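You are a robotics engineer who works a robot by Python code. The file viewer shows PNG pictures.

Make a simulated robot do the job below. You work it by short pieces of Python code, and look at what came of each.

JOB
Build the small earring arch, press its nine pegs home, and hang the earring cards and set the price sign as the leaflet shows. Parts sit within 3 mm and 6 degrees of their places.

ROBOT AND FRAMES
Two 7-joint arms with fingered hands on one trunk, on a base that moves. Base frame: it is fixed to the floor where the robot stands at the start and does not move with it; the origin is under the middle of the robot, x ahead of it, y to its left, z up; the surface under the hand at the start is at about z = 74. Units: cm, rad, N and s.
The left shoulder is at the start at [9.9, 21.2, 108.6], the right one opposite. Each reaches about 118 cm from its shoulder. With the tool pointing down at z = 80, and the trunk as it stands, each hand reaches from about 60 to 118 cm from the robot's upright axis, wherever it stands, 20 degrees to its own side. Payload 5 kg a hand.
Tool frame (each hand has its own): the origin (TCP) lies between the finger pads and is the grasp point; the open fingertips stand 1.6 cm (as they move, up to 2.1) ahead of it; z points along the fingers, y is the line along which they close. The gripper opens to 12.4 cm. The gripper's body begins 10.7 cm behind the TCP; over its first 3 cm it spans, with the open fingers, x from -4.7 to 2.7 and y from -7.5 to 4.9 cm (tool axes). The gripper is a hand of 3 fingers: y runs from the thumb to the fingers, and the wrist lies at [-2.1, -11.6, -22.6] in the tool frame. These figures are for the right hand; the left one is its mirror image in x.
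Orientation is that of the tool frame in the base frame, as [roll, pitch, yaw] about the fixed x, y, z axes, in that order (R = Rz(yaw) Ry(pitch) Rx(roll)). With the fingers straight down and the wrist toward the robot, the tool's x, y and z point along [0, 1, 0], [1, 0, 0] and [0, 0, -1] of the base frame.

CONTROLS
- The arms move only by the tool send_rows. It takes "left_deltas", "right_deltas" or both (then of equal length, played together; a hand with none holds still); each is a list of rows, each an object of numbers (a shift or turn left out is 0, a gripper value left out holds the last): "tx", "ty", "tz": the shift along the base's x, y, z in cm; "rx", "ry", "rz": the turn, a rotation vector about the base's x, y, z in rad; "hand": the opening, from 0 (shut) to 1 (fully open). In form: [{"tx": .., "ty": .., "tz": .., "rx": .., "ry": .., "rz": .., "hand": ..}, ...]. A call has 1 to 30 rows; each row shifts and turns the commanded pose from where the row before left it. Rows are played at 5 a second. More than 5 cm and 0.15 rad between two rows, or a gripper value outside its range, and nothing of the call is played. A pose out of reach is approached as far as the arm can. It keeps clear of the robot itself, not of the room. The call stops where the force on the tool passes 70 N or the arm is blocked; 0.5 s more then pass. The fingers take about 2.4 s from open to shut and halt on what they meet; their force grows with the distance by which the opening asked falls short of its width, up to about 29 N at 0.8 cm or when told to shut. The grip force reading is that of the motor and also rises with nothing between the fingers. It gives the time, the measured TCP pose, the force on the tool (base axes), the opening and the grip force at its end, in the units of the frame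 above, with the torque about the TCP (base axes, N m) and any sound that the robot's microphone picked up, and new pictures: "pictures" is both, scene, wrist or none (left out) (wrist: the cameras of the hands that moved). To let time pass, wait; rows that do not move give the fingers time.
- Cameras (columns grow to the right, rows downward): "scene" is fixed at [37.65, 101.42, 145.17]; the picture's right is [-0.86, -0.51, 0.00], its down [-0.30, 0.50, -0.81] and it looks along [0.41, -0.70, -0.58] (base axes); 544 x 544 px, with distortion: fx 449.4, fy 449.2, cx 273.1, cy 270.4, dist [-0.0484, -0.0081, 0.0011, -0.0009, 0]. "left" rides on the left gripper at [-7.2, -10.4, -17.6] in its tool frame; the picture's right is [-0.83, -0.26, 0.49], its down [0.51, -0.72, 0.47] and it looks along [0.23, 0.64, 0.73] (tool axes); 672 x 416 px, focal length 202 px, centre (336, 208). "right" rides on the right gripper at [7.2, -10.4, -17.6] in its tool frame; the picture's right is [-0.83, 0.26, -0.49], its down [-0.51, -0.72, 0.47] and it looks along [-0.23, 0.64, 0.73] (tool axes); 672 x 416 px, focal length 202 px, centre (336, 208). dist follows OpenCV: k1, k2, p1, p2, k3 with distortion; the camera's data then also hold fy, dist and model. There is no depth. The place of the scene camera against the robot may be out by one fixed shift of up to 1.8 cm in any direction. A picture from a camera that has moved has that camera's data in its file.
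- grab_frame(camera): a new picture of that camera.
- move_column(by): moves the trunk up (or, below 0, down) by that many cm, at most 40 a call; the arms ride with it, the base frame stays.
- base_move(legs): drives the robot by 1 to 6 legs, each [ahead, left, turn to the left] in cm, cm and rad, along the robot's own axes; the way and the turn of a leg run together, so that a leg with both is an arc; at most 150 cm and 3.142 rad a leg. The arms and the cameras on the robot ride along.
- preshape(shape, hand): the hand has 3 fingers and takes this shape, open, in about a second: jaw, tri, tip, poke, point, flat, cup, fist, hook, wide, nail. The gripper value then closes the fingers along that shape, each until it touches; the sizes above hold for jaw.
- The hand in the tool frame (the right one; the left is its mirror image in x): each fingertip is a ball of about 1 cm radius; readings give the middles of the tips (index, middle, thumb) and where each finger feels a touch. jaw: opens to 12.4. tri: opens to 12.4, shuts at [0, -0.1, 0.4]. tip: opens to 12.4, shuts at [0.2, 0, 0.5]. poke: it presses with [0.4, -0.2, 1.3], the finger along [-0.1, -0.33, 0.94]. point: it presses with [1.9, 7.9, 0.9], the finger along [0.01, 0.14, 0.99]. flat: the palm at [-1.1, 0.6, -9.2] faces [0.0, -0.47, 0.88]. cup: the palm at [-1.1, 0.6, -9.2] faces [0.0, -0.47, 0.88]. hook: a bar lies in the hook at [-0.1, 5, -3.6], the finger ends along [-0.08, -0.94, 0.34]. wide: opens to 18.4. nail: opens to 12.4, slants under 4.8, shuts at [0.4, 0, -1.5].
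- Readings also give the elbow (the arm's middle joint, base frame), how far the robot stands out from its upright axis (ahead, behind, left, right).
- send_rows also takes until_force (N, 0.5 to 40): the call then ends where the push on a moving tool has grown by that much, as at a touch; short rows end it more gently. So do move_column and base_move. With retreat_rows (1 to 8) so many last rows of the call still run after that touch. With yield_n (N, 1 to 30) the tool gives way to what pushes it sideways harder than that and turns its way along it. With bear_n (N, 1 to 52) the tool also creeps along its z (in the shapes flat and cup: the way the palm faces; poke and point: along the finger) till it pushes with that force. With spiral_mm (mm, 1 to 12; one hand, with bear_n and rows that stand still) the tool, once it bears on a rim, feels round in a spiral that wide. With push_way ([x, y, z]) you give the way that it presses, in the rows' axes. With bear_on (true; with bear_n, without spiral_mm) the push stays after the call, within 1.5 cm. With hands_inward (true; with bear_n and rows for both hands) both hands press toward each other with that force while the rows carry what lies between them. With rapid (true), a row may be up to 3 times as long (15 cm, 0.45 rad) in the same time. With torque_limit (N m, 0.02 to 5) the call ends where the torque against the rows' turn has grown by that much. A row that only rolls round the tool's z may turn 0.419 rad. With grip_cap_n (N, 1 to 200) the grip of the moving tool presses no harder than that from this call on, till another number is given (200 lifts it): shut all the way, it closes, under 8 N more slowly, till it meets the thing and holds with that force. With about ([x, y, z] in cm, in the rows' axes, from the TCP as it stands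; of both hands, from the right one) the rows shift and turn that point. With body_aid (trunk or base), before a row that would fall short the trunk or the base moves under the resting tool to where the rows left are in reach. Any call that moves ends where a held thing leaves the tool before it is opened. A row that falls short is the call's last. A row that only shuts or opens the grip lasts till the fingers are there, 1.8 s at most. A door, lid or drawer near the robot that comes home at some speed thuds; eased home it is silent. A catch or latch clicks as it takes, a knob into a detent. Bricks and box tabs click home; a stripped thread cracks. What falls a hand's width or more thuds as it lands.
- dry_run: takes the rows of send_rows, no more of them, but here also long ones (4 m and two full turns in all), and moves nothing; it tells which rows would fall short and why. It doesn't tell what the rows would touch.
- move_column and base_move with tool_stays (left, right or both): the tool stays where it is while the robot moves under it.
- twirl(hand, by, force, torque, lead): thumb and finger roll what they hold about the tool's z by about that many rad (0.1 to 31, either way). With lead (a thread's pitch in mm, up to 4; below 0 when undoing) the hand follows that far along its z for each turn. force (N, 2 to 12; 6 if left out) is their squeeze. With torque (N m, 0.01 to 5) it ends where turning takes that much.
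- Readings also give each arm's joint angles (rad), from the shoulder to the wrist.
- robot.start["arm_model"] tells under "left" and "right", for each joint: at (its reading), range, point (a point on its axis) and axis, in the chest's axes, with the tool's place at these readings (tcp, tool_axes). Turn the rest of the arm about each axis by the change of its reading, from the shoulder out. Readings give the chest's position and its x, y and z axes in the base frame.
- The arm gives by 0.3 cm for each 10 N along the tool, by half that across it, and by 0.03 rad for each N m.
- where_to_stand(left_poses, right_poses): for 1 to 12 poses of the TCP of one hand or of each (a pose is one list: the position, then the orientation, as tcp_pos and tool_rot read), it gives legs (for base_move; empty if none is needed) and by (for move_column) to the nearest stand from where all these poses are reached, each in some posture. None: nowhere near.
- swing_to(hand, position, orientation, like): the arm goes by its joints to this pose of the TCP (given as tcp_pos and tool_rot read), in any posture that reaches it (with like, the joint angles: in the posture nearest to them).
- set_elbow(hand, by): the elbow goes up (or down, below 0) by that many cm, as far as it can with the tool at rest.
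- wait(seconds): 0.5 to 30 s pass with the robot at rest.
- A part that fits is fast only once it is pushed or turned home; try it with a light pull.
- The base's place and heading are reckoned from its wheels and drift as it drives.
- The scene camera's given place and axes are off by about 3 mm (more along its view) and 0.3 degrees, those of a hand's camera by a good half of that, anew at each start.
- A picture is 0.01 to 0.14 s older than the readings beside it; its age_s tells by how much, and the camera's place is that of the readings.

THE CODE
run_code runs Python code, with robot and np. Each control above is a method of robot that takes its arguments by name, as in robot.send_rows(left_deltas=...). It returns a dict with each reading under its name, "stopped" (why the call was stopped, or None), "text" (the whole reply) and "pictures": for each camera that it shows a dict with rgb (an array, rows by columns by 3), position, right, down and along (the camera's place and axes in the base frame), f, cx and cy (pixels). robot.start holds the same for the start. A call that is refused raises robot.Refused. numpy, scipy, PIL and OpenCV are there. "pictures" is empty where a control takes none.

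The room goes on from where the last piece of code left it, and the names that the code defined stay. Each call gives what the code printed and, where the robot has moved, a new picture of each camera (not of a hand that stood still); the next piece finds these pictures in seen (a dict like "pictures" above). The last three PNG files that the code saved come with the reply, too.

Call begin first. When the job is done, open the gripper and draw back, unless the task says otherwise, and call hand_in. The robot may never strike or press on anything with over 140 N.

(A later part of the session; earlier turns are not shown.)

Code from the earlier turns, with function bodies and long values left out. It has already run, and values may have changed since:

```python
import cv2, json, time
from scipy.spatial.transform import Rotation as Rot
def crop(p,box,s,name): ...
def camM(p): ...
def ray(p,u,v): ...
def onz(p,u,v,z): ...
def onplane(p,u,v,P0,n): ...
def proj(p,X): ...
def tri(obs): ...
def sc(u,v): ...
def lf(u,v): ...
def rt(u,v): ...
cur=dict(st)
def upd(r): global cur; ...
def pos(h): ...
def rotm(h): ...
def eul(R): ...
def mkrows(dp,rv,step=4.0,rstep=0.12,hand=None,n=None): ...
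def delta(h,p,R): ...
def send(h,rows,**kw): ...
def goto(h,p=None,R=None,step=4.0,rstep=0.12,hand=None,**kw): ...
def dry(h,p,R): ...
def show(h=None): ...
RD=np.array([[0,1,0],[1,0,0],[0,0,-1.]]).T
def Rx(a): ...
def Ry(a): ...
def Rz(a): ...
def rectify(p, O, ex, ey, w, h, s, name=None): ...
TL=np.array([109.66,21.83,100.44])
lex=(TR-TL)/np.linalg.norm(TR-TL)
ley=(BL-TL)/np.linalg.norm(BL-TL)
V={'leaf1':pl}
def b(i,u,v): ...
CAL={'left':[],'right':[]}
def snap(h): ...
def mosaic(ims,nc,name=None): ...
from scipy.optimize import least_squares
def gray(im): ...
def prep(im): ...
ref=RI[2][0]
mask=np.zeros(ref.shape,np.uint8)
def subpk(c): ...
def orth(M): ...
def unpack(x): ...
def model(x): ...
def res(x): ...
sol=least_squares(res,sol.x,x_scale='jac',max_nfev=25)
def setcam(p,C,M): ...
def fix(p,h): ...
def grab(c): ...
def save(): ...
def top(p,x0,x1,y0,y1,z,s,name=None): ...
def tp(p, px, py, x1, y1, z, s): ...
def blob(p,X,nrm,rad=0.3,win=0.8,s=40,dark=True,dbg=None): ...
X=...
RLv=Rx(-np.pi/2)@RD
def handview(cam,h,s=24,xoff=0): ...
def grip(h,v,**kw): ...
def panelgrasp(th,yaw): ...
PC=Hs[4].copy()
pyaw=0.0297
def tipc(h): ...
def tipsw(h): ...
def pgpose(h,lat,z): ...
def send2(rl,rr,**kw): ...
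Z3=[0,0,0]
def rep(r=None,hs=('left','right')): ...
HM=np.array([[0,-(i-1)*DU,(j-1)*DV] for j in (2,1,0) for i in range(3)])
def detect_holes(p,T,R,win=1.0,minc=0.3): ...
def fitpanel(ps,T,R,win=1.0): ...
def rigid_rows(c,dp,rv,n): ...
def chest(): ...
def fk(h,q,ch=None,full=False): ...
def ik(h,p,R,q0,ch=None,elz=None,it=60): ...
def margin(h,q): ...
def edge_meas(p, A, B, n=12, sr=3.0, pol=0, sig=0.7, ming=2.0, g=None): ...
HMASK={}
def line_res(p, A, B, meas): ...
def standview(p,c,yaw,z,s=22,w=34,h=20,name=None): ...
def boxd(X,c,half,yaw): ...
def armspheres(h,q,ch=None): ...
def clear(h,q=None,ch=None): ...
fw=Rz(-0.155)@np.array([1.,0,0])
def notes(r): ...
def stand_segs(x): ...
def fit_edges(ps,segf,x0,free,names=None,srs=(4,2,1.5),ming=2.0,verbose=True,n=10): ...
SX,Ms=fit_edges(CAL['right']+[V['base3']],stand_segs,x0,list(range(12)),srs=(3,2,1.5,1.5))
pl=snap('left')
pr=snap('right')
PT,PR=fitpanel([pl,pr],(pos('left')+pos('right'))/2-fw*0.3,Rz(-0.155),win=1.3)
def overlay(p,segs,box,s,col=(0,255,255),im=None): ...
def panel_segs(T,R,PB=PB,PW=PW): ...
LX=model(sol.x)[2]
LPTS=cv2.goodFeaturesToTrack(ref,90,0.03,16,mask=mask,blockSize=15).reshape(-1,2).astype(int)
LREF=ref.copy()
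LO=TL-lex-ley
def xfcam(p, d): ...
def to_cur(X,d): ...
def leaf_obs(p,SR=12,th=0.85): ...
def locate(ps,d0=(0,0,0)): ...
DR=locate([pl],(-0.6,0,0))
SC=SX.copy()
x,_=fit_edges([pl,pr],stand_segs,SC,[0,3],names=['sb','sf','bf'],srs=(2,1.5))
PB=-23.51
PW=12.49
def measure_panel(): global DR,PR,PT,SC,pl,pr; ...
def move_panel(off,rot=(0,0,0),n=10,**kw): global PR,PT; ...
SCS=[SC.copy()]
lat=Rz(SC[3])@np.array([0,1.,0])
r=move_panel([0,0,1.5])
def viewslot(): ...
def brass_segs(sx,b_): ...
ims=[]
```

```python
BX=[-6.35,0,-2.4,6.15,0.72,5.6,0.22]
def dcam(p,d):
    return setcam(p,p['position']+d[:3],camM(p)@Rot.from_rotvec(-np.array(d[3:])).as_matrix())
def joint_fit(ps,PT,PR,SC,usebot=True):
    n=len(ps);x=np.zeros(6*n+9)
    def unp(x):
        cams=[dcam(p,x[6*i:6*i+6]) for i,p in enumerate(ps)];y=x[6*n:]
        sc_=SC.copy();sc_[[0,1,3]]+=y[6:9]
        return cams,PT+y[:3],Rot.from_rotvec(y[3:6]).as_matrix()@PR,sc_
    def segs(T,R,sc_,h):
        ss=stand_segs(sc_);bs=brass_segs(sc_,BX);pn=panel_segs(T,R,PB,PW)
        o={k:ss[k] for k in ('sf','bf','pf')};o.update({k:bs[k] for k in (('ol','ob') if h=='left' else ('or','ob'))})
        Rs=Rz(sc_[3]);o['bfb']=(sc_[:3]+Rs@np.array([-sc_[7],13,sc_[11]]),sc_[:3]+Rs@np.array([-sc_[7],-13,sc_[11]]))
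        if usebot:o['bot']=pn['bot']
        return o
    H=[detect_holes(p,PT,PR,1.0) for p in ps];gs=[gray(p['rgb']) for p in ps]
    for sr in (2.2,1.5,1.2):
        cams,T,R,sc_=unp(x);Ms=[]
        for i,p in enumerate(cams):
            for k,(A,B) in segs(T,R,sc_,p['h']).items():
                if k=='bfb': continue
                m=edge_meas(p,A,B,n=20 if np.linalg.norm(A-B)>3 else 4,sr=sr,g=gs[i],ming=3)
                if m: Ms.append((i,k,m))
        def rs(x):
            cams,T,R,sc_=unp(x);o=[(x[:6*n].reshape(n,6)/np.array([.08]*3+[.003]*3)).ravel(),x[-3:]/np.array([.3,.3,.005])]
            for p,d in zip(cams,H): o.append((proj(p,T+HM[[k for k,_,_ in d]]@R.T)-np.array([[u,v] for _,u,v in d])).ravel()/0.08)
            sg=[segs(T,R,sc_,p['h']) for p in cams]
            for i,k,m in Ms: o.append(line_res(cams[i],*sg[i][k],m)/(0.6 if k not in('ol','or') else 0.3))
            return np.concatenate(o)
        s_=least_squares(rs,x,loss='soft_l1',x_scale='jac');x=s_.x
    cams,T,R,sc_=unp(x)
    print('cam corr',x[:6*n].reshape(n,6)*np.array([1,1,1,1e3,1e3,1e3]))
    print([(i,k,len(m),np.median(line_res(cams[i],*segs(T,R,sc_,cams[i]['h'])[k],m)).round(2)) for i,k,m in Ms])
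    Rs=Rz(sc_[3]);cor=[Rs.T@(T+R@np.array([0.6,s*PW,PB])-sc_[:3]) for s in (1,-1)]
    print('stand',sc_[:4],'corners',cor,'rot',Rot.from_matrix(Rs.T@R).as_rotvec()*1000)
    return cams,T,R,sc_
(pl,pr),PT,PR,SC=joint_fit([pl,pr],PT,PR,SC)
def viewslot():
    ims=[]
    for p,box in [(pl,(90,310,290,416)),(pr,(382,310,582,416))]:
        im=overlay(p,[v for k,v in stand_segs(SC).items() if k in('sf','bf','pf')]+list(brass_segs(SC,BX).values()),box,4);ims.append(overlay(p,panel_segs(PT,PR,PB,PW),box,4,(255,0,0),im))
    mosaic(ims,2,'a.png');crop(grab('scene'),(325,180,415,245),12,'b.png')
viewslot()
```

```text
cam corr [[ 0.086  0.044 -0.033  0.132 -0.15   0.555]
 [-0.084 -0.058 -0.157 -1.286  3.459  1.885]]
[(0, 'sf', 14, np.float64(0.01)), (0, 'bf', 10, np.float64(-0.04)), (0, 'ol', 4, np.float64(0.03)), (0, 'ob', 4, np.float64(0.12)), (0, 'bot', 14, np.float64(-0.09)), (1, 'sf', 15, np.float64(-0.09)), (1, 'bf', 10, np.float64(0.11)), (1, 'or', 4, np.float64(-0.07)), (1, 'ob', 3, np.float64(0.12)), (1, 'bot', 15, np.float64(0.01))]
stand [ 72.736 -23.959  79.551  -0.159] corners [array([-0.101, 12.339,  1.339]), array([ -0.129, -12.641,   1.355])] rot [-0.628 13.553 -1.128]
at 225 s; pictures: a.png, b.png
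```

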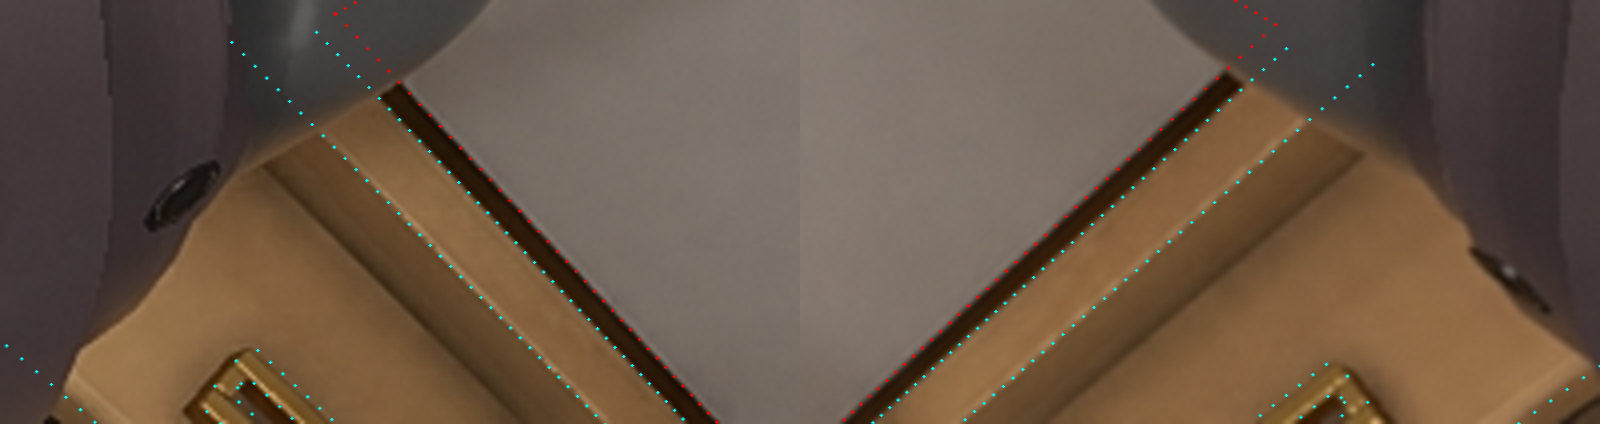

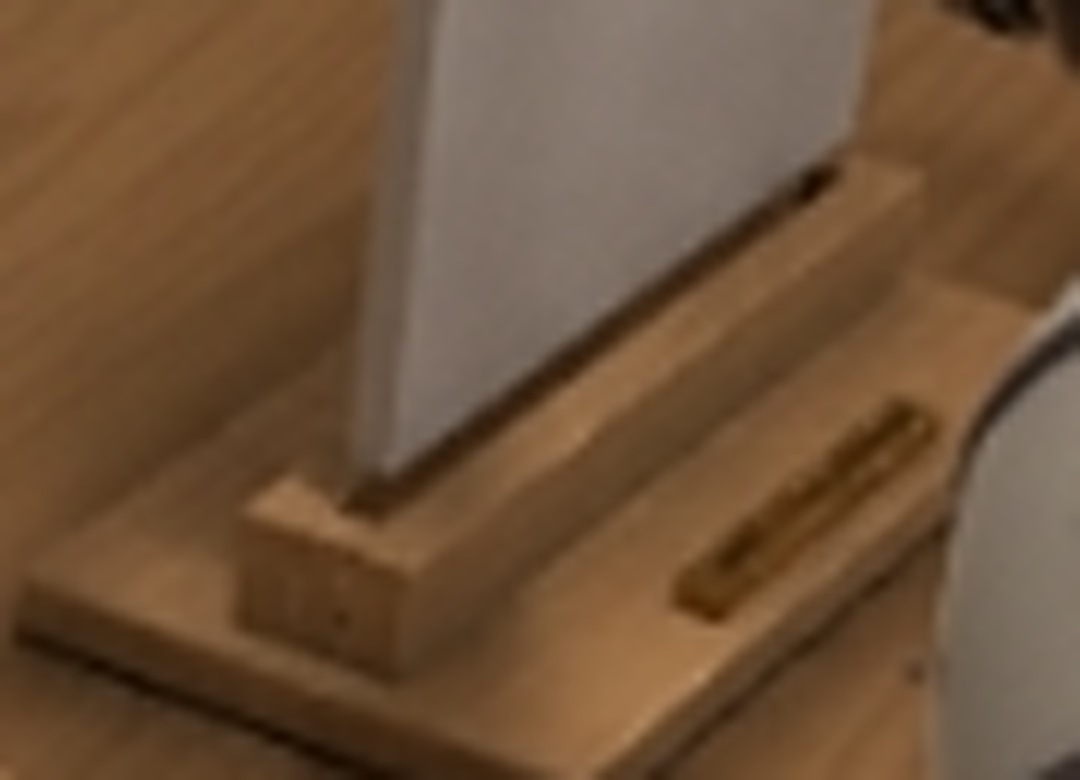

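```python
r=move_panel([0,0,0.45],rot=(0,0.006,0),n=6);rep(r)
def mp():
    global pl,pr,PT,PR,SC
    a=snap('left');b_=snap('right')
    (pl,pr),PT,PR,SC=joint_fit([a,b_],PT,PR,SC);viewslot()
mp()
```

```text
left [ 74.11 -14.46 103.71] F [-0.4, 3.1, -3.3] M [0.04, -0.01, -0.74] op 2.27 g 29.6 touch [[-0.83, 2.39, -1.68], [1.6, 1.18, -0.2], [-0.09, -0.86, 0.49]] tips [[-0.82, 1.81, 0.31], [1.66, 1.77, 0.37], [-0.07, -1.44, 0.08]]
right [ 71.29 -33.4  103.62] F [0.0, -2.4, -3.1] M [0.06, 0.02, 0.65] op 2.12 g 28.7 touch [[0.87, 2.35, -1.97], [-1.5, 1.13, -0.15], [-0.04, -0.86, 0.56]] tips [[0.88, 1.68, 0.43], [-1.59, 1.81, 0.15], [0.05, -1.54, 0.11]]
cam corr [[ 0.05   0.04  -0.049 -0.004  0.308  1.358]
 [-0.051 -0.042 -0.111 -0.257  2.706  0.461]]
[(0, 'sf', 14, np.float64(0.01)), (0, 'bf', 9, np.float64(0.0)), (0, 'ol', 4, np.float64(0.03)), (0, 'ob', 4, np.float64(0.06)), (0, 'bot', 14, np.float64(-0.21)), (1, 'sf', 15, np.float64(-0.19)), (1, 'bf', 11, np.float64(0.1)), (1, 'or', 3, np.float64(-0.03)), (1, 'ob', 3, np.float64(0.1)), (1, 'bot', 15, np.float64(0.0))]
stand [ 72.742 -23.936  79.551  -0.159] corners [array([ 0.058, 12.376,  0.448]), array([  0.226, -12.603,   0.451])] rot [-0.117 -0.154  6.72 ]
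at 227 s; pictures: scene, right, left, a.png, b.png
```

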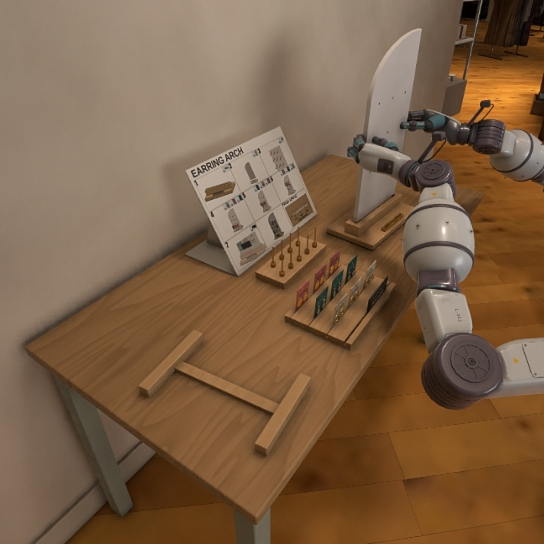

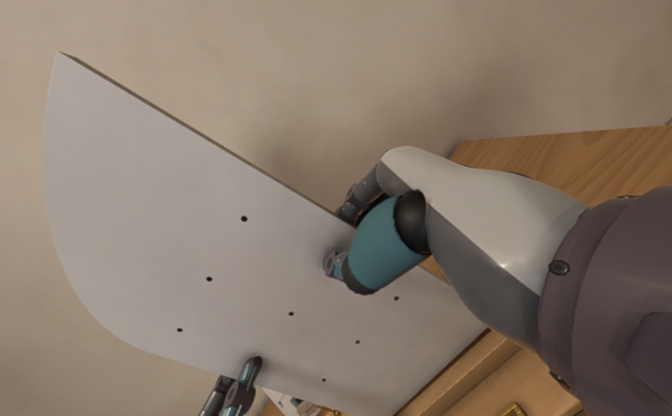

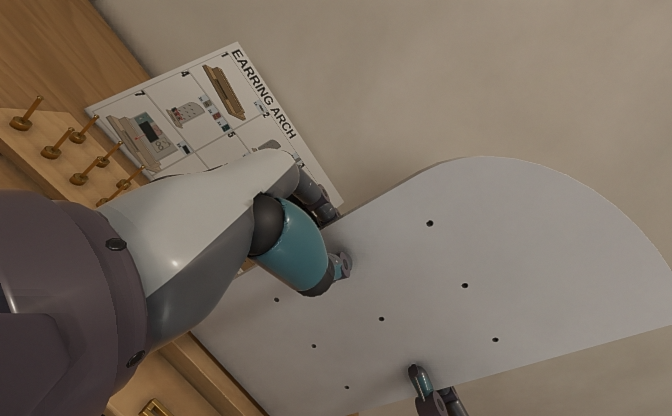

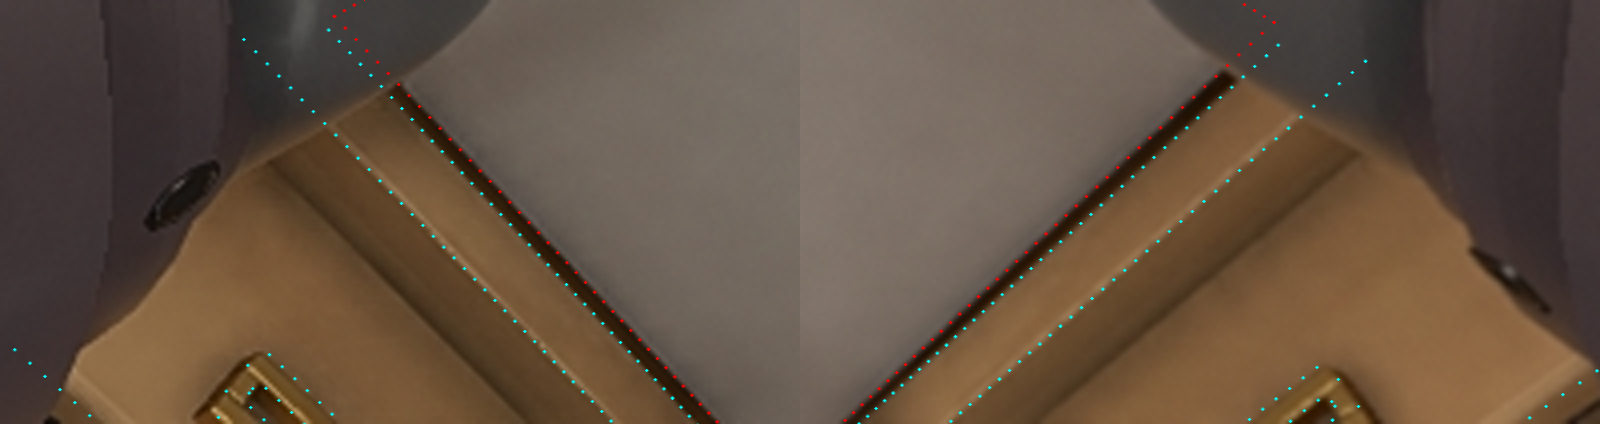

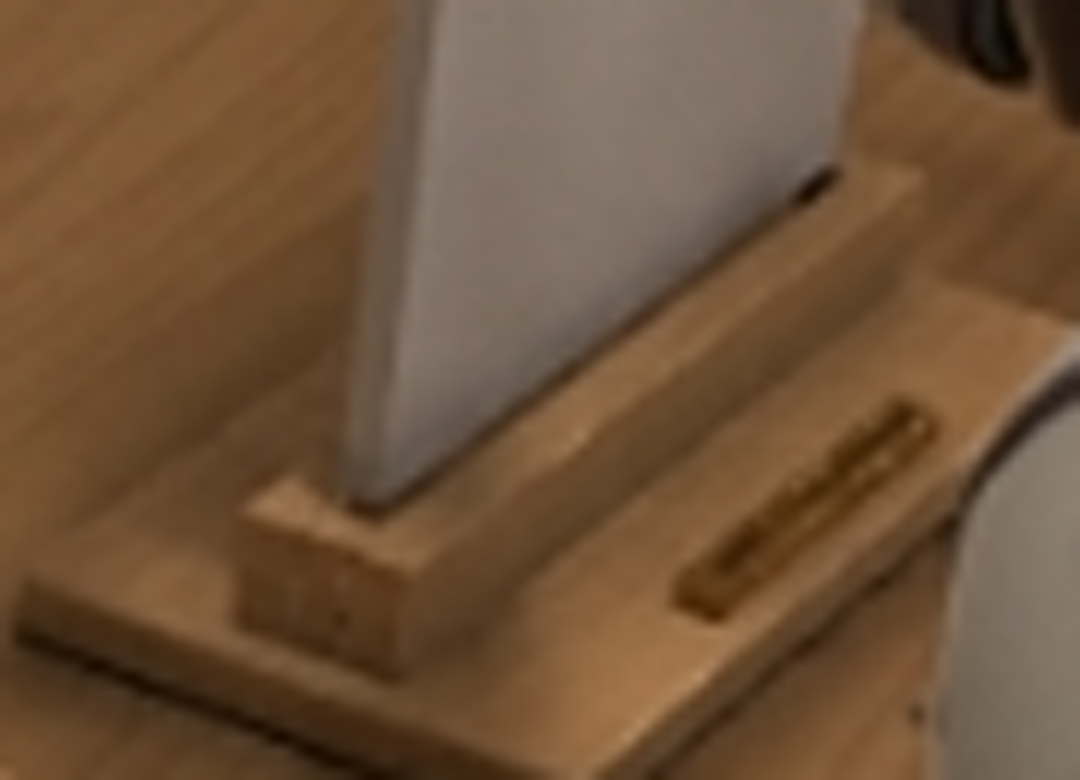

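```python
r=move_panel([0,0.02,0.3],rot=(0,0,0),n=5);mp()
```

```text
cam corr [[ 0.05  -0.044 -0.041  0.225  0.173  0.621]
 [-0.049  0.049 -0.041 -0.022  0.867  1.973]]
[(0, 'sf', 14, np.float64(0.0)), (0, 'bf', 10, np.float64(-0.1)), (0, 'ol', 4, np.float64(0.03)), (0, 'ob', 3, np.float64(0.1)), (0, 'bot', 14, np.float64(-0.2)), (1, 'sf', 15, np.float64(0.01)), (1, 'bf', 10, np.float64(0.01)), (1, 'or', 4, np.float64(-0.02)), (1, 'ob', 4, np.float64(-0.09)), (1, 'bot', 15, np.float64(-0.3))]
stand [ 72.728 -23.986  79.551  -0.158] corners [array([ 0.045, 12.554,  0.303]), array([ -0.014, -12.426,   0.351])] rot [-1.932 -1.708 -2.357]
at 230 s; pictures: scene, a.png, b.png
```

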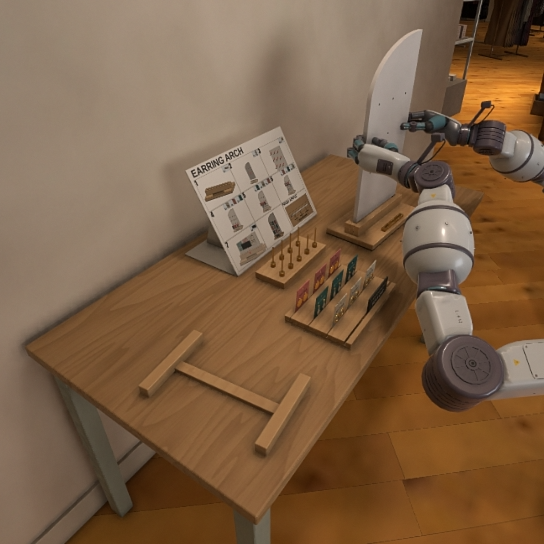

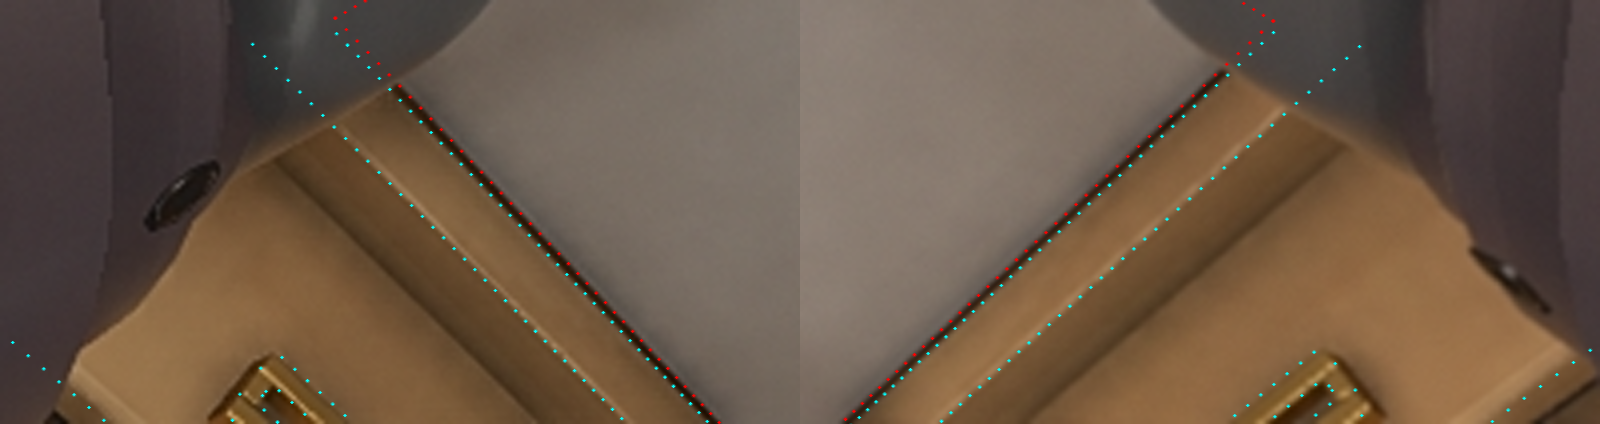

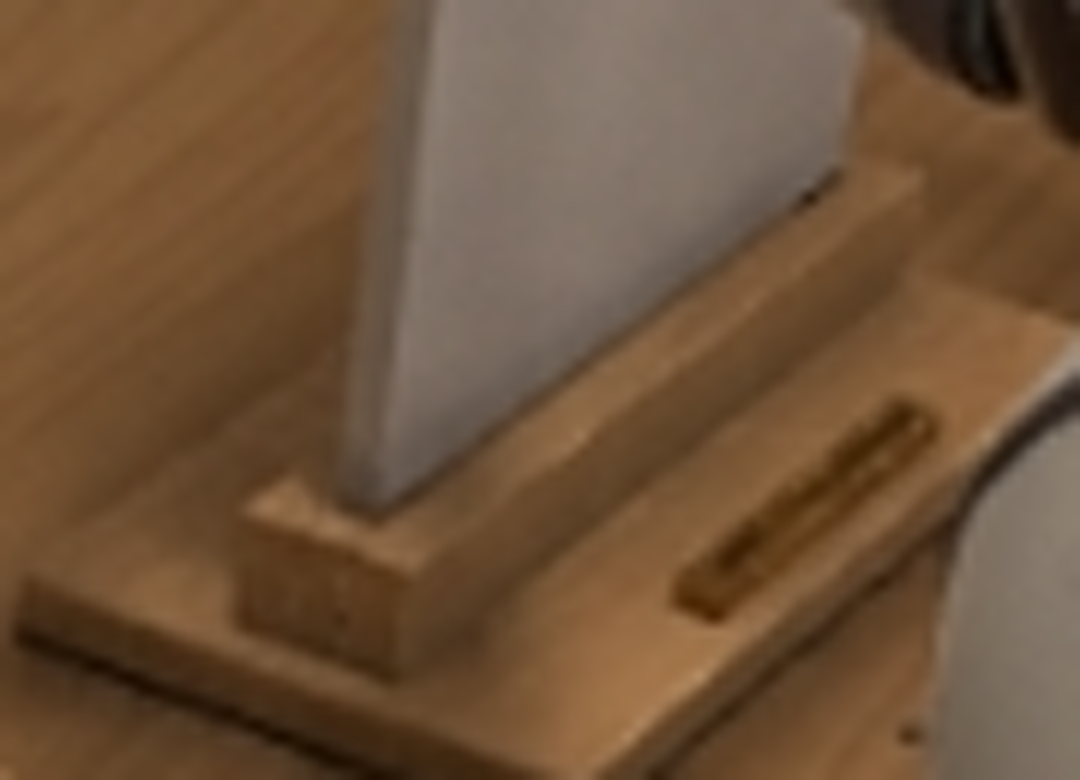

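```python
def down(d,n,f,extra=Z3):
    global PT
    z0=(pos('left')+pos('right'))/2
    rows=mkrows(np.array([0,0,-d])+extra,Z3,n=n);r=send2(rows,rows,until_force=f);notes(r)
    r=upd(robot.wait(seconds=0.5));rep(r);PT=PT+(pos('left')+pos('right'))/2-z0;print('moved',(pos('left')+pos('right'))/2-z0,r.get('sound'))
down(1.2,15,3.5,-lat*0.06)
crop(grab('scene'),(325,180,415,245),12,'b.png')
```

```text
left [ 74.21 -14.43 102.35] F [-0.4, 3.5, -2.7] M [-0.04, 0.02, -0.8] op 2.3 g 29.2 touch [[-1.01, 2.43, -1.74], [1.62, 1.27, -0.18], [-0.12, -0.93, 0.58]] tips [[-0.82, 1.81, 0.31], [1.66, 1.77, 0.37], [-0.07, -1.44, 0.08]]
right [ 71.03 -33.31 102.07] F [0.4, -3.8, -3.2] M [0.05, 0.05, 0.69] op 2.1 g 28.6 touch [[0.89, 2.37, -1.85], [-1.55, 1.21, -0.17], [-0.06, -0.89, 0.61]] tips [[0.88, 1.68, 0.43], [-1.49, 1.82, 0.35], [0.05, -1.54, 0.11]]
moved [ 0.055 -0.06  -1.37 ] None
at 234 s; pictures: scene, right, left, b.png
```

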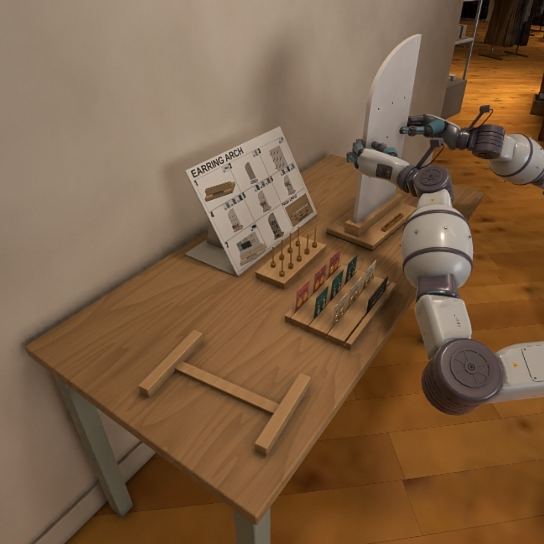

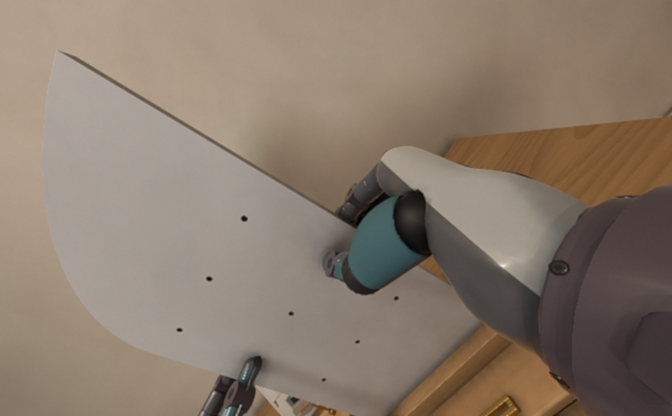

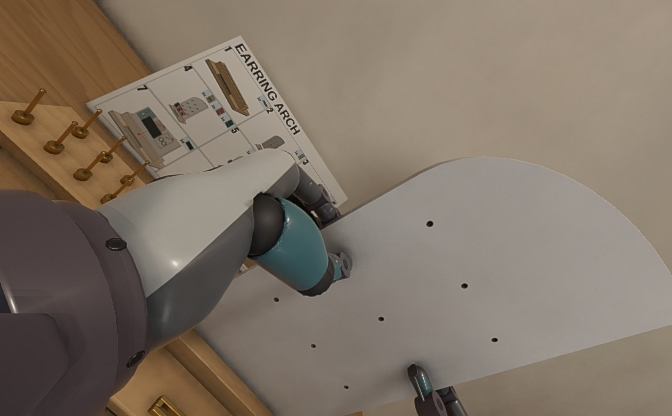

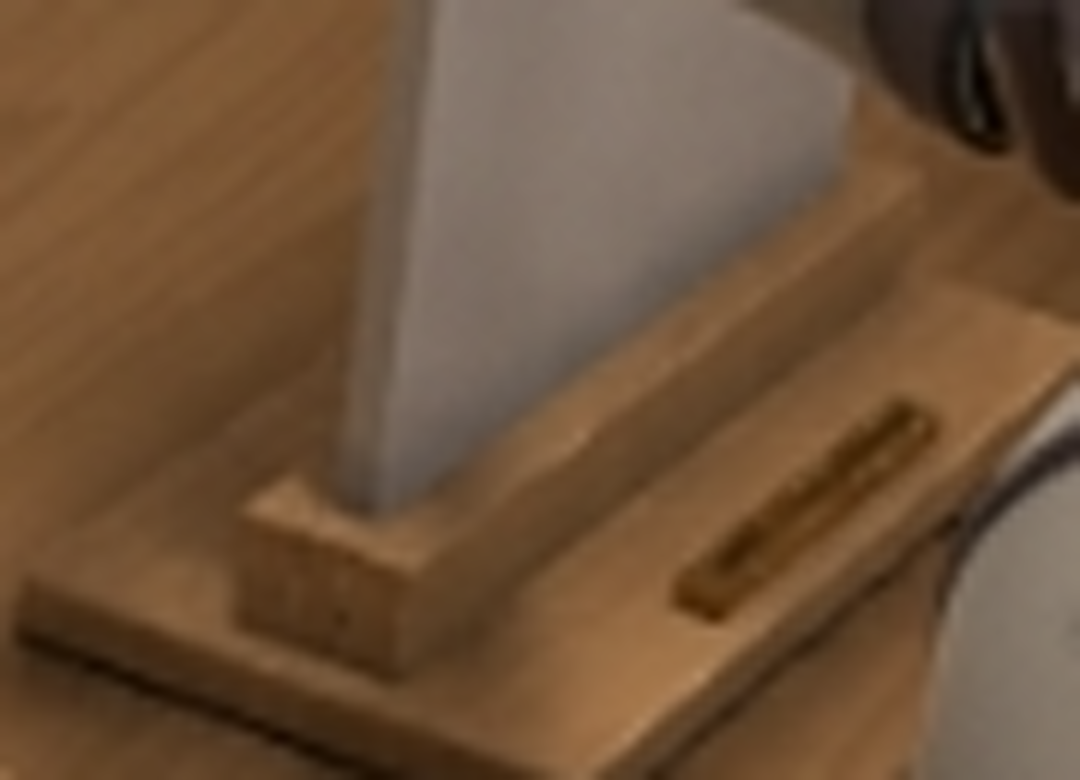

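```python
down(3.0,30,8);print(clear('left'),clear('right'));show()
a=snap('left');b_=snap('right');PT,PR=fitpanel([a,b_],PT,PR);print(PT,PT[2]+PB-SC[2],Rot.from_matrix(Rz(-SC[3])@PR).as_rotvec()*1000)
```

```text
STOP stopped in row 30 (left hand): the force on the tool changed by as much as was asked; the commanded pose now lies on the row's line, as far along as the tool got
left [ 74.02 -14.31  99.91] F [0.3, 2.6, 2.1] M [-0.01, -0.01, -0.76] op 2.3 g 29.0 touch [[-1.0, 2.45, -1.73], [1.71, 1.3, -0.22], [-0.12, -0.89, 0.62]] tips [[-0.91, 1.88, 0.27], [1.66, 1.77, 0.37], [-0.07, -1.44, 0.08]]
right [ 70.99 -33.29  99.83] F [-0.3, -2.2, 3.6] M [0.0, -0.03, 0.7] op 2.03 g 29.1 touch [[0.96, 2.46, -1.92], [-1.67, 1.25, -0.17], [0.1, -0.81, 0.62]] tips [[0.92, 1.74, 0.39], [-1.69, 1.77, 0.26], [0.02, -1.35, 0.13]]
moved [-0.115  0.07  -2.34 ] None
('cards', 5.4, 9) ('table', 12.1, 9)
left [ 74.02 -14.31  99.91] [-1.466, 1.548, -2.532] F [0.3, 2.6, 2.1] M [-0.01, -0.01, -0.76] open 2.3 grip 29.0 q [2.215, 0.841, -1.068, 1.934, 0.387, -0.876, 2.634] el [35.73, 37.16, 81.2]
right [ 70.99 -33.29  99.83] [-2.296, -1.551, -0.055] F [-0.3, -2.2, 3.6] M [0.0, -0.03, 0.7] open 2.03 grip 29.1 q [2.161, 0.819, -0.993, 1.929, -2.716, 0.867, -0.602] el [19.37, -70.55, 79.43]
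holes [[0, 1, 2, 4, 6, 7, 8], [0, 1, 2, 4, 6, 7, 8]] rms 1.03
[ 72.097 -23.789  99.766] -3.294837505955485 [ 0.962 -4.653 -0.255]
at 242 s; pictures: scene, right, left
```

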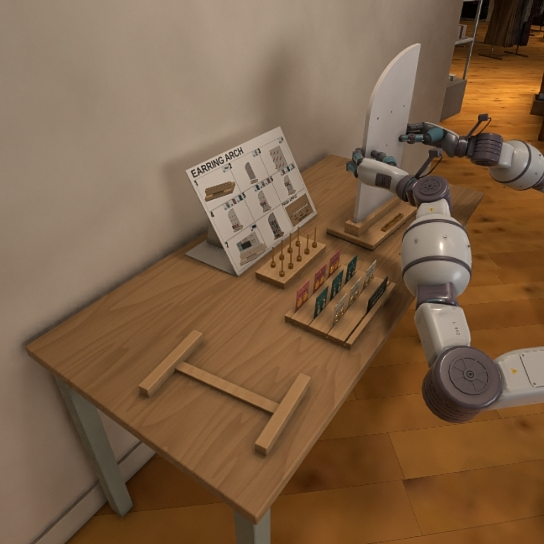

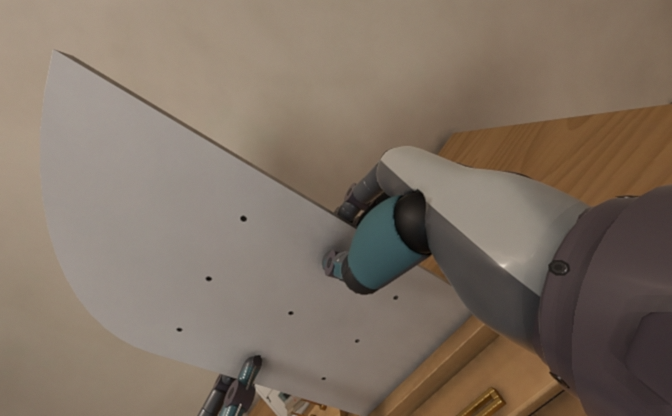

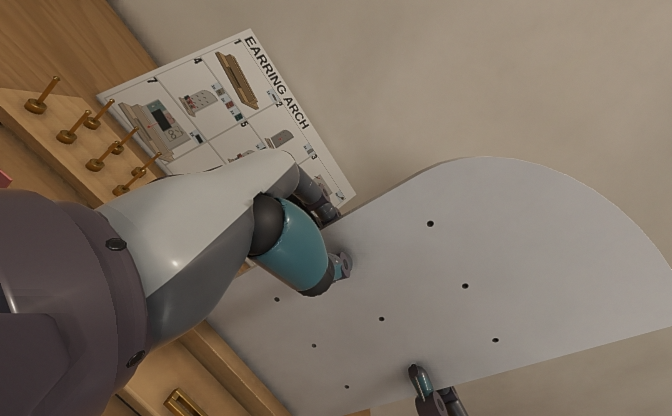

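```python
rows=mkrows([0,0,-0.6],Z3,n=10);r=send2(rows,rows,until_force=10);print(r['text'][-600:]);rep(r)
a=snap('left');b_=snap('right');PT,PR=fitpanel([a,b_],PT,PR);print(PT,PT[2]+PB-SC[2],Rot.from_matrix(Rz(-SC[3])@PR).as_rotvec()*1000)
```

```text
[0.02, -1.45, 0.23]]
right_touch: [[1.01, 2.4, -1.96], [-1.68, 1.18, -0.11], [0.13, -0.84, 0.62]]
right_joint angles: [2.154, 0.819, -0.991, 1.93, -2.724, 0.86, -0.602]
right_elbow: [19.39, -70.75, 79.44]
left joints allow a turn about the tool's z of: [6.283, -1.745]
right joints allow a turn about the tool's z of: [6.283, -0.175]
trunk travel left (down, up): [-5.8, 50.5]
robot x, y, heading: [-22.5, -9.57, -0.151]
stands out: [99.6, 30.3, 63.9, 63.4]
chest position: [-8.1, -11.63, 87.07]
chest axes: [[0.6751, -0.1038, -0.7303], [0.152, 0.9884, 0.0], [0.7219, -0.111, 0.6831]]
stops so far: 1
left [ 73.8  -14.35  99.97] F [1.4, 3.0, 8.6] M [0.07, -0.04, -0.75] op 2.33 g 28.7 touch [[-1.02, 2.49, -1.71], [1.59, 1.26, -0.16], [-0.1, -0.91, 0.56]] tips [[-0.91, 1.88, 0.27], [1.66, 1.77, 0.37], [-0.07, -1.44, 0.08]]
right [ 70.76 -33.14  99.76] F [-1.2, -3.1, 10.0] M [-0.1, -0.06, 0.78] op 1.94 g 28.8 touch [[1.01, 2.4, -1.96], [-1.68, 1.18, -0.11], [0.13, -0.84, 0.62]] tips [[0.92, 1.74, 0.39], [-1.69, 1.77, 0.26], [0.02, -1.45, 0.23]]
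holes [[0, 1, 2, 4, 6, 7, 8], [0, 1, 2, 4, 6, 7, 8]] rms 0.43
[ 71.869 -23.81   99.892] -3.1685567056795634 [ -0.363 -12.048  -6.49 ]
at 245 s; pictures: scene
```

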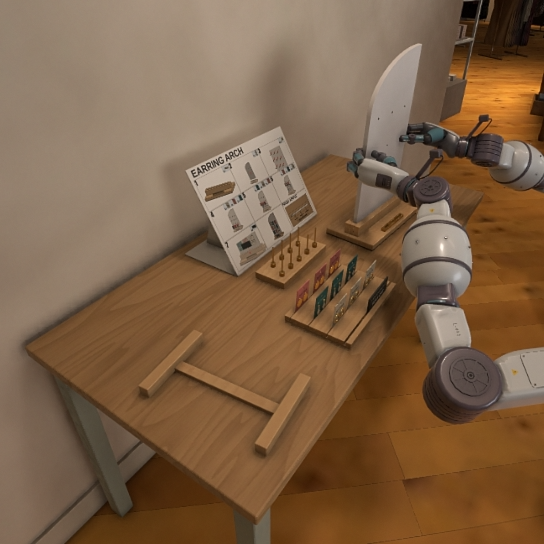

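```python
rows=mkrows(np.array([0,0,0.75])+fw*0.15,Z3,n=5);r=send2(rows,rows);rep(r)
rows=[dict(hand=v) for v in (0.15,0.18,0.21,0.25,0.3,0.35,0.35,0.35)];r=send2(rows,rows);rep(r)
r=send2(mkrows(lat*4.5+[0,0,1],Z3,n=8),mkrows(-lat*4.5+[0,0,1],Z3,n=8),until_force=5);rep(r);notes(r)
print(tipsw('left'),tipsw('right'),clear('left'))
```

```text
left [ 74.15 -14.3  100.03] F [-0.1, 3.4, 0.0] M [-0.07, 0.07, -0.77] op 2.33 g 28.9 touch [[-0.99, 2.4, -1.73], [1.62, 1.33, -0.23], [0.05, -0.88, 0.6]] tips [[-0.91, 1.88, 0.27], [1.66, 1.77, 0.37], [0.0, -1.43, 0.09]]
right [ 71.08 -33.14  99.74] F [-0.5, -3.7, 0.5] M [0.07, 0.02, 0.69] op 2.09 g 29.5 touch [[1.04, 2.39, -1.93], [-1.65, 1.2, -0.14], [0.1, -0.76, 0.59]] tips [[0.92, 1.74, 0.39], [-1.58, 1.85, 0.29], [0.06, -1.37, 0.1]]
left [ 74.29 -14.37  99.9 ] F [-0.4, -0.4, -0.2] M [0.01, -0.03, -0.02] op 4.23 g 0.0 touch None tips [[-0.8, 3.13, 0.44], [1.37, 3.25, 0.42], [0.03, -3.19, 0.35]]
right [ 71.21 -33.1   99.8 ] F [1.1, 0.8, 0.3] M [0.03, 0.0, 0.0] op 4.34 g 0.1 touch None tips [[0.88, 3.12, 0.42], [-1.63, 3.1, 0.5], [0.04, -3.28, 0.3]]
left [ 74.97  -9.89 101.07] F [0.0, 0.1, 0.2] M [-0.01, 0.0, -0.01] op 4.24 g 0.1 touch None tips [[-0.8, 3.13, 0.44], [1.37, 3.25, 0.42], [0.03, -3.19, 0.35]]
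right [ 70.53 -37.71 100.86] F [1.0, -0.8, -0.2] M [-0.02, -0.01, -0.01] op 4.34 g 0.1 touch None tips [[0.88, 3.12, 0.42], [-1.63, 3.1, 0.5], [0.04, -3.28, 0.3]]
[[ 77.933  -8.745 101.804]
 [ 77.991  -8.699  99.632]
 [ 72.351 -11.744 101.11 ]] [[ 73.026 -39.654 101.682]
 [ 73.012 -39.582  99.172]
 [ 68.459 -35.15  100.949]] ('cards', 6.2, 9)
at 252 s; pictures: scene, right, left
```

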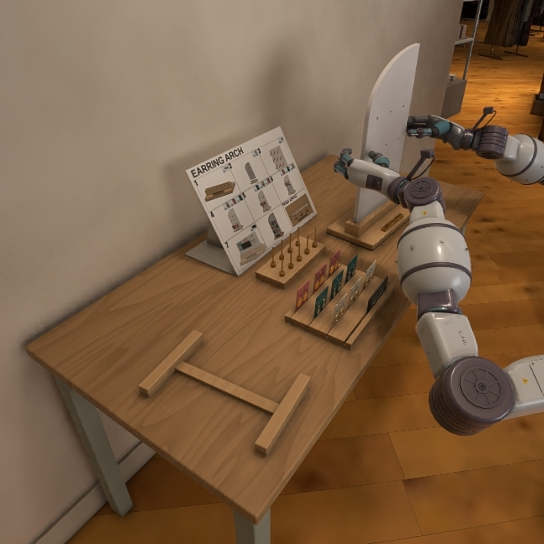

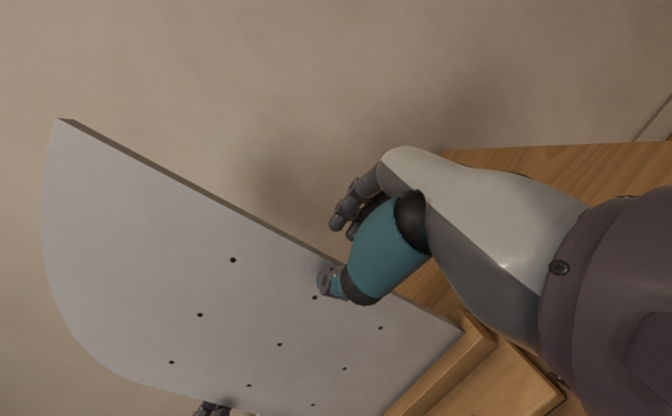

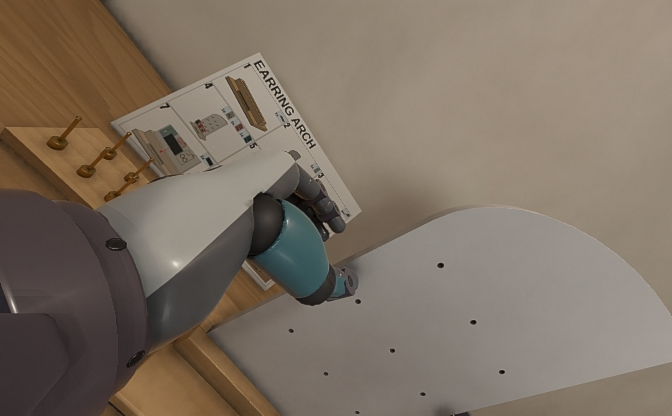

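```python
r=send2(mkrows(lat*3+[0,0,8],Z3,n=8),mkrows(-lat*3+[0,0,8],Z3,n=8),until_force=6);notes(r);print(clear('left'),clear('right'))
r=upd(robot.base_move(legs=[[-32,0,0]]));notes(r);print(r['stopped'],clear('left'),clear('right'))
r=upd(robot.move_column(by=26));notes(r);print(r['stopped'],clear('left'),clear('right'));show();print(cur['chest position'],cur['chest axes'],cur['trunk travel left (down, up)'],cur['robot x, y, heading'])
```

```text
('cards', 11.5, 9) ('table', 19.4, 9)
None ('cards', 27.4, 15) ('table', 34.9, 15)
None ('cards', 47.2, 9) ('table', 57.6, 9)
left [ 43.75  -2.21 134.85] [-1.66, 1.549, -2.724] F [0.1, 0.1, 0.2] M [-0.02, 0.04, 0.03] open 4.24 grip 0.1 q [1.733, 0.443, -0.321, 1.655, 0.562, -1.038, 1.81] el [1.62, 28.04, 97.24]
right [ 38.23 -35.98 134.7 ] [-2.367, -1.551, -0.002] F [0.1, -0.7, -0.5] M [0.02, 0.0, 0.01] open 4.34 grip 0.1 q [1.911, 0.703, -0.721, 1.655, -2.475, 0.85, -1.031] el [-16.16, -61.78, 105.69]
[-46.73, -5.81, 113.64] [[0.8174, -0.127, -0.5619], [0.1537, 0.9881, 0.0002], [0.5552, -0.0865, 0.8272]] [-31.6, 24.7] [-54.15, -4.88, -0.153]
at 263 s; pictures: scene, right, left
```

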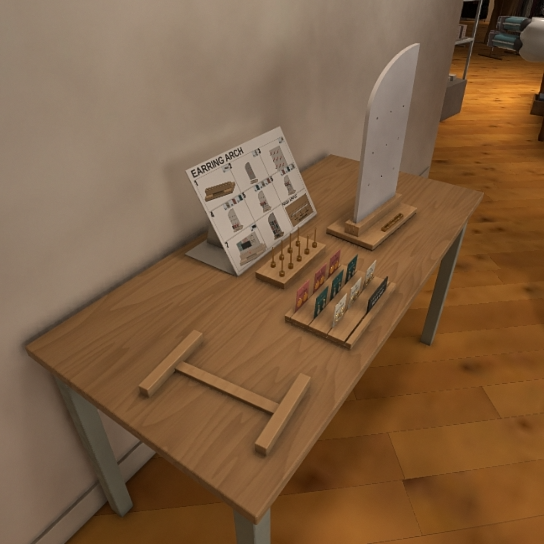

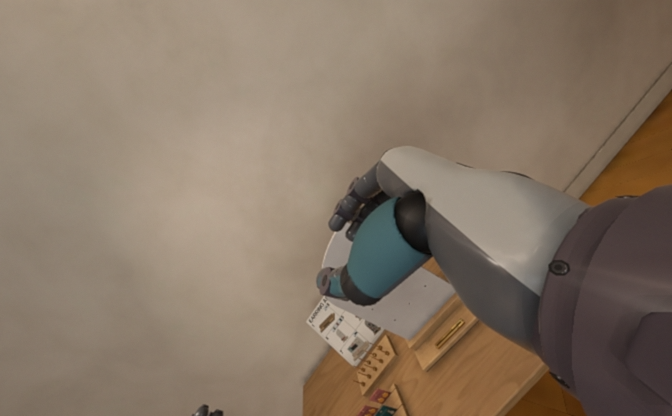

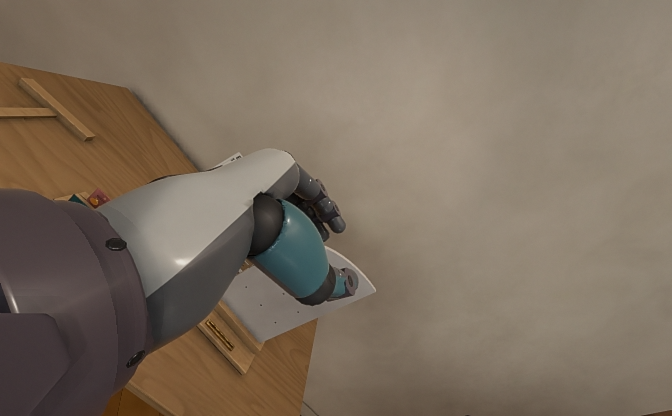

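```python
YAW=-0.153;RB=Rz(YAW);rb=np.array(cur['robot x, y, heading'][:2]+[0])
def rp(x,y,z): return rb+RB@np.array([x,y,0])+[0,0,z]
goto('left',rp(80,32,112),RB@RLv);goto('right',rp(80,-25,115),RB@Ry(-0.5)@RD);show()
q=np.array(cur['right_joint angles']);like=q.copy();like[4]+=np.pi;like[5]*=-1;like[6]+=np.pi
print(like)
r=upd(robot.swing_to(hand='right',position=pos('right').tolist(),orientation=eul(rotm('right')),like=like.tolist()));notes(r);print(r['stopped']);show('right')
goto('right',rp(72,4,112),RB@RD);goto('left',rp(82,22,110),RB@RLv)
ims=[]
def handview(cam,h,s=18,xoff=0):
    p=snap(cam);R=rotm(h);t=pos(h)
    im=rectify(p,t+R@np.array([xoff,-14,-24]),R[:,1],R[:,2],30,28,s).copy()
    for k in range(-10,16,5): cv2.line(im,(int((k+14)*s),0),(int((k+14)*s),28*s),(0,255,255) if k==0 else (0,140,140),1)
    for k in range(-20,4,5): cv2.line(im,(0,int((k+24)*s)),(30*s,int((k+24)*s)),(0,255,255) if k==0 else (0,140,140),1)
    return im
for shape,ops in [('flat',[None]),('hook',[None]),('fist',[None]),('poke',[None]),('point',[None]),('jaw',[0.0])]:
    upd(robot.preshape(shape=shape,hand='right'))
    for o in ops:
        if o is not None: grip('right',o)
        upd(robot.wait(seconds=1))
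        ims.append(handview('left','right'));print(shape,o,cur['right_opening'],cur['right_fingertips'])
mosaic(ims,3,'a.png');show()
```

```text
resid left [ 0.392 -0.006 -0.22 ] [ 0.01  -0.004 -0.001]
left [ 29.43  14.56 112.24] [-0.348, 1.562, -2.073] F [-0.4, -0.4, -0.5] M [0.0, 0.0, -0.01] open 4.25 grip 0.1 q [1.178, 0.698, 0.065, 1.649, 1.831, -1.079, 0.801] el [-14.35, 42.12, 84.04]
right [ 21.27 -41.75 115.02] [2.635, 0.002, 1.416] F [0.2, 0.9, 0.4] M [0.0, 0.03, 0.0] open 4.34 grip 0.1 q [2.105, 1.049, -1.108, 2.075, -2.363, 1.292, -2.143] el [-28.08, -70.13, 112.43]
[ 2.105  1.049 -1.108  2.075  0.779 -1.292  0.999]
None
right [ 21.28 -41.79 114.99] [2.637, 0.003, 1.416] F [-0.2, -0.3, -0.1] M [0.02, -0.01, 0.03] open 4.35 grip 0.0 q [2.22, 1.07, -1.25, 2.073, 0.798, -1.25, 1.045] el [-29.08, -70.77, 115.25]
resid left [-0.295 -0.134  0.07 ] [-0.003 -0.002  0.002]
flat None 11.91 [[1.49, 11.81, -2.93], [-1.51, 13.15, -2.45], [4.87, 7.04, -5.8]]
hook None 4.01 [[1.24, 4.21, -1.88], [-1.36, 4.59, -1.21], [6.12, 5.9, -5.1]]
fist None 0.0 [[0.89, -0.62, -6.99], [-1.37, -0.92, -6.93], [2.68, 2.02, -2.31]]
poke None 0.0 [[0.38, 0.18, 0.38], [-1.3, -0.45, -5.67], [0.8, -0.46, -4.96]]
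point None 11.91 [[1.77, 7.68, -0.02], [-1.34, -0.77, -6.92], [2.21, 3.63, -3.29]]
jaw 0.0 2.47 [[0.84, 4.5, 0.94], [-1.47, -0.38, -0.11], [0.43, 1.86, -0.76]]
left [ 30.54   4.5  109.94] [-2.376, 1.567, 2.181] F [0.4, -0.3, -0.4] M [0.01, 0.0, 0.03] open 4.25 grip 0.1 q [1.211, 0.609, -0.07, 1.707, 1.686, -0.969, 0.869] el [-12.34, 38.12, 82.22]
right [ 17.54 -11.84 111.95] [3.136, 0.004, 1.42] F [1.0, 0.5, -0.3] M [-0.03, 0.02, 0.01] open 2.47 grip 0.1 q [2.34, 0.468, -1.288, 1.876, 1.178, -1.742, 1.307] el [-8.05, -51.6, 120.85]
at 303 s; pictures: scene, right, left, a.png
```

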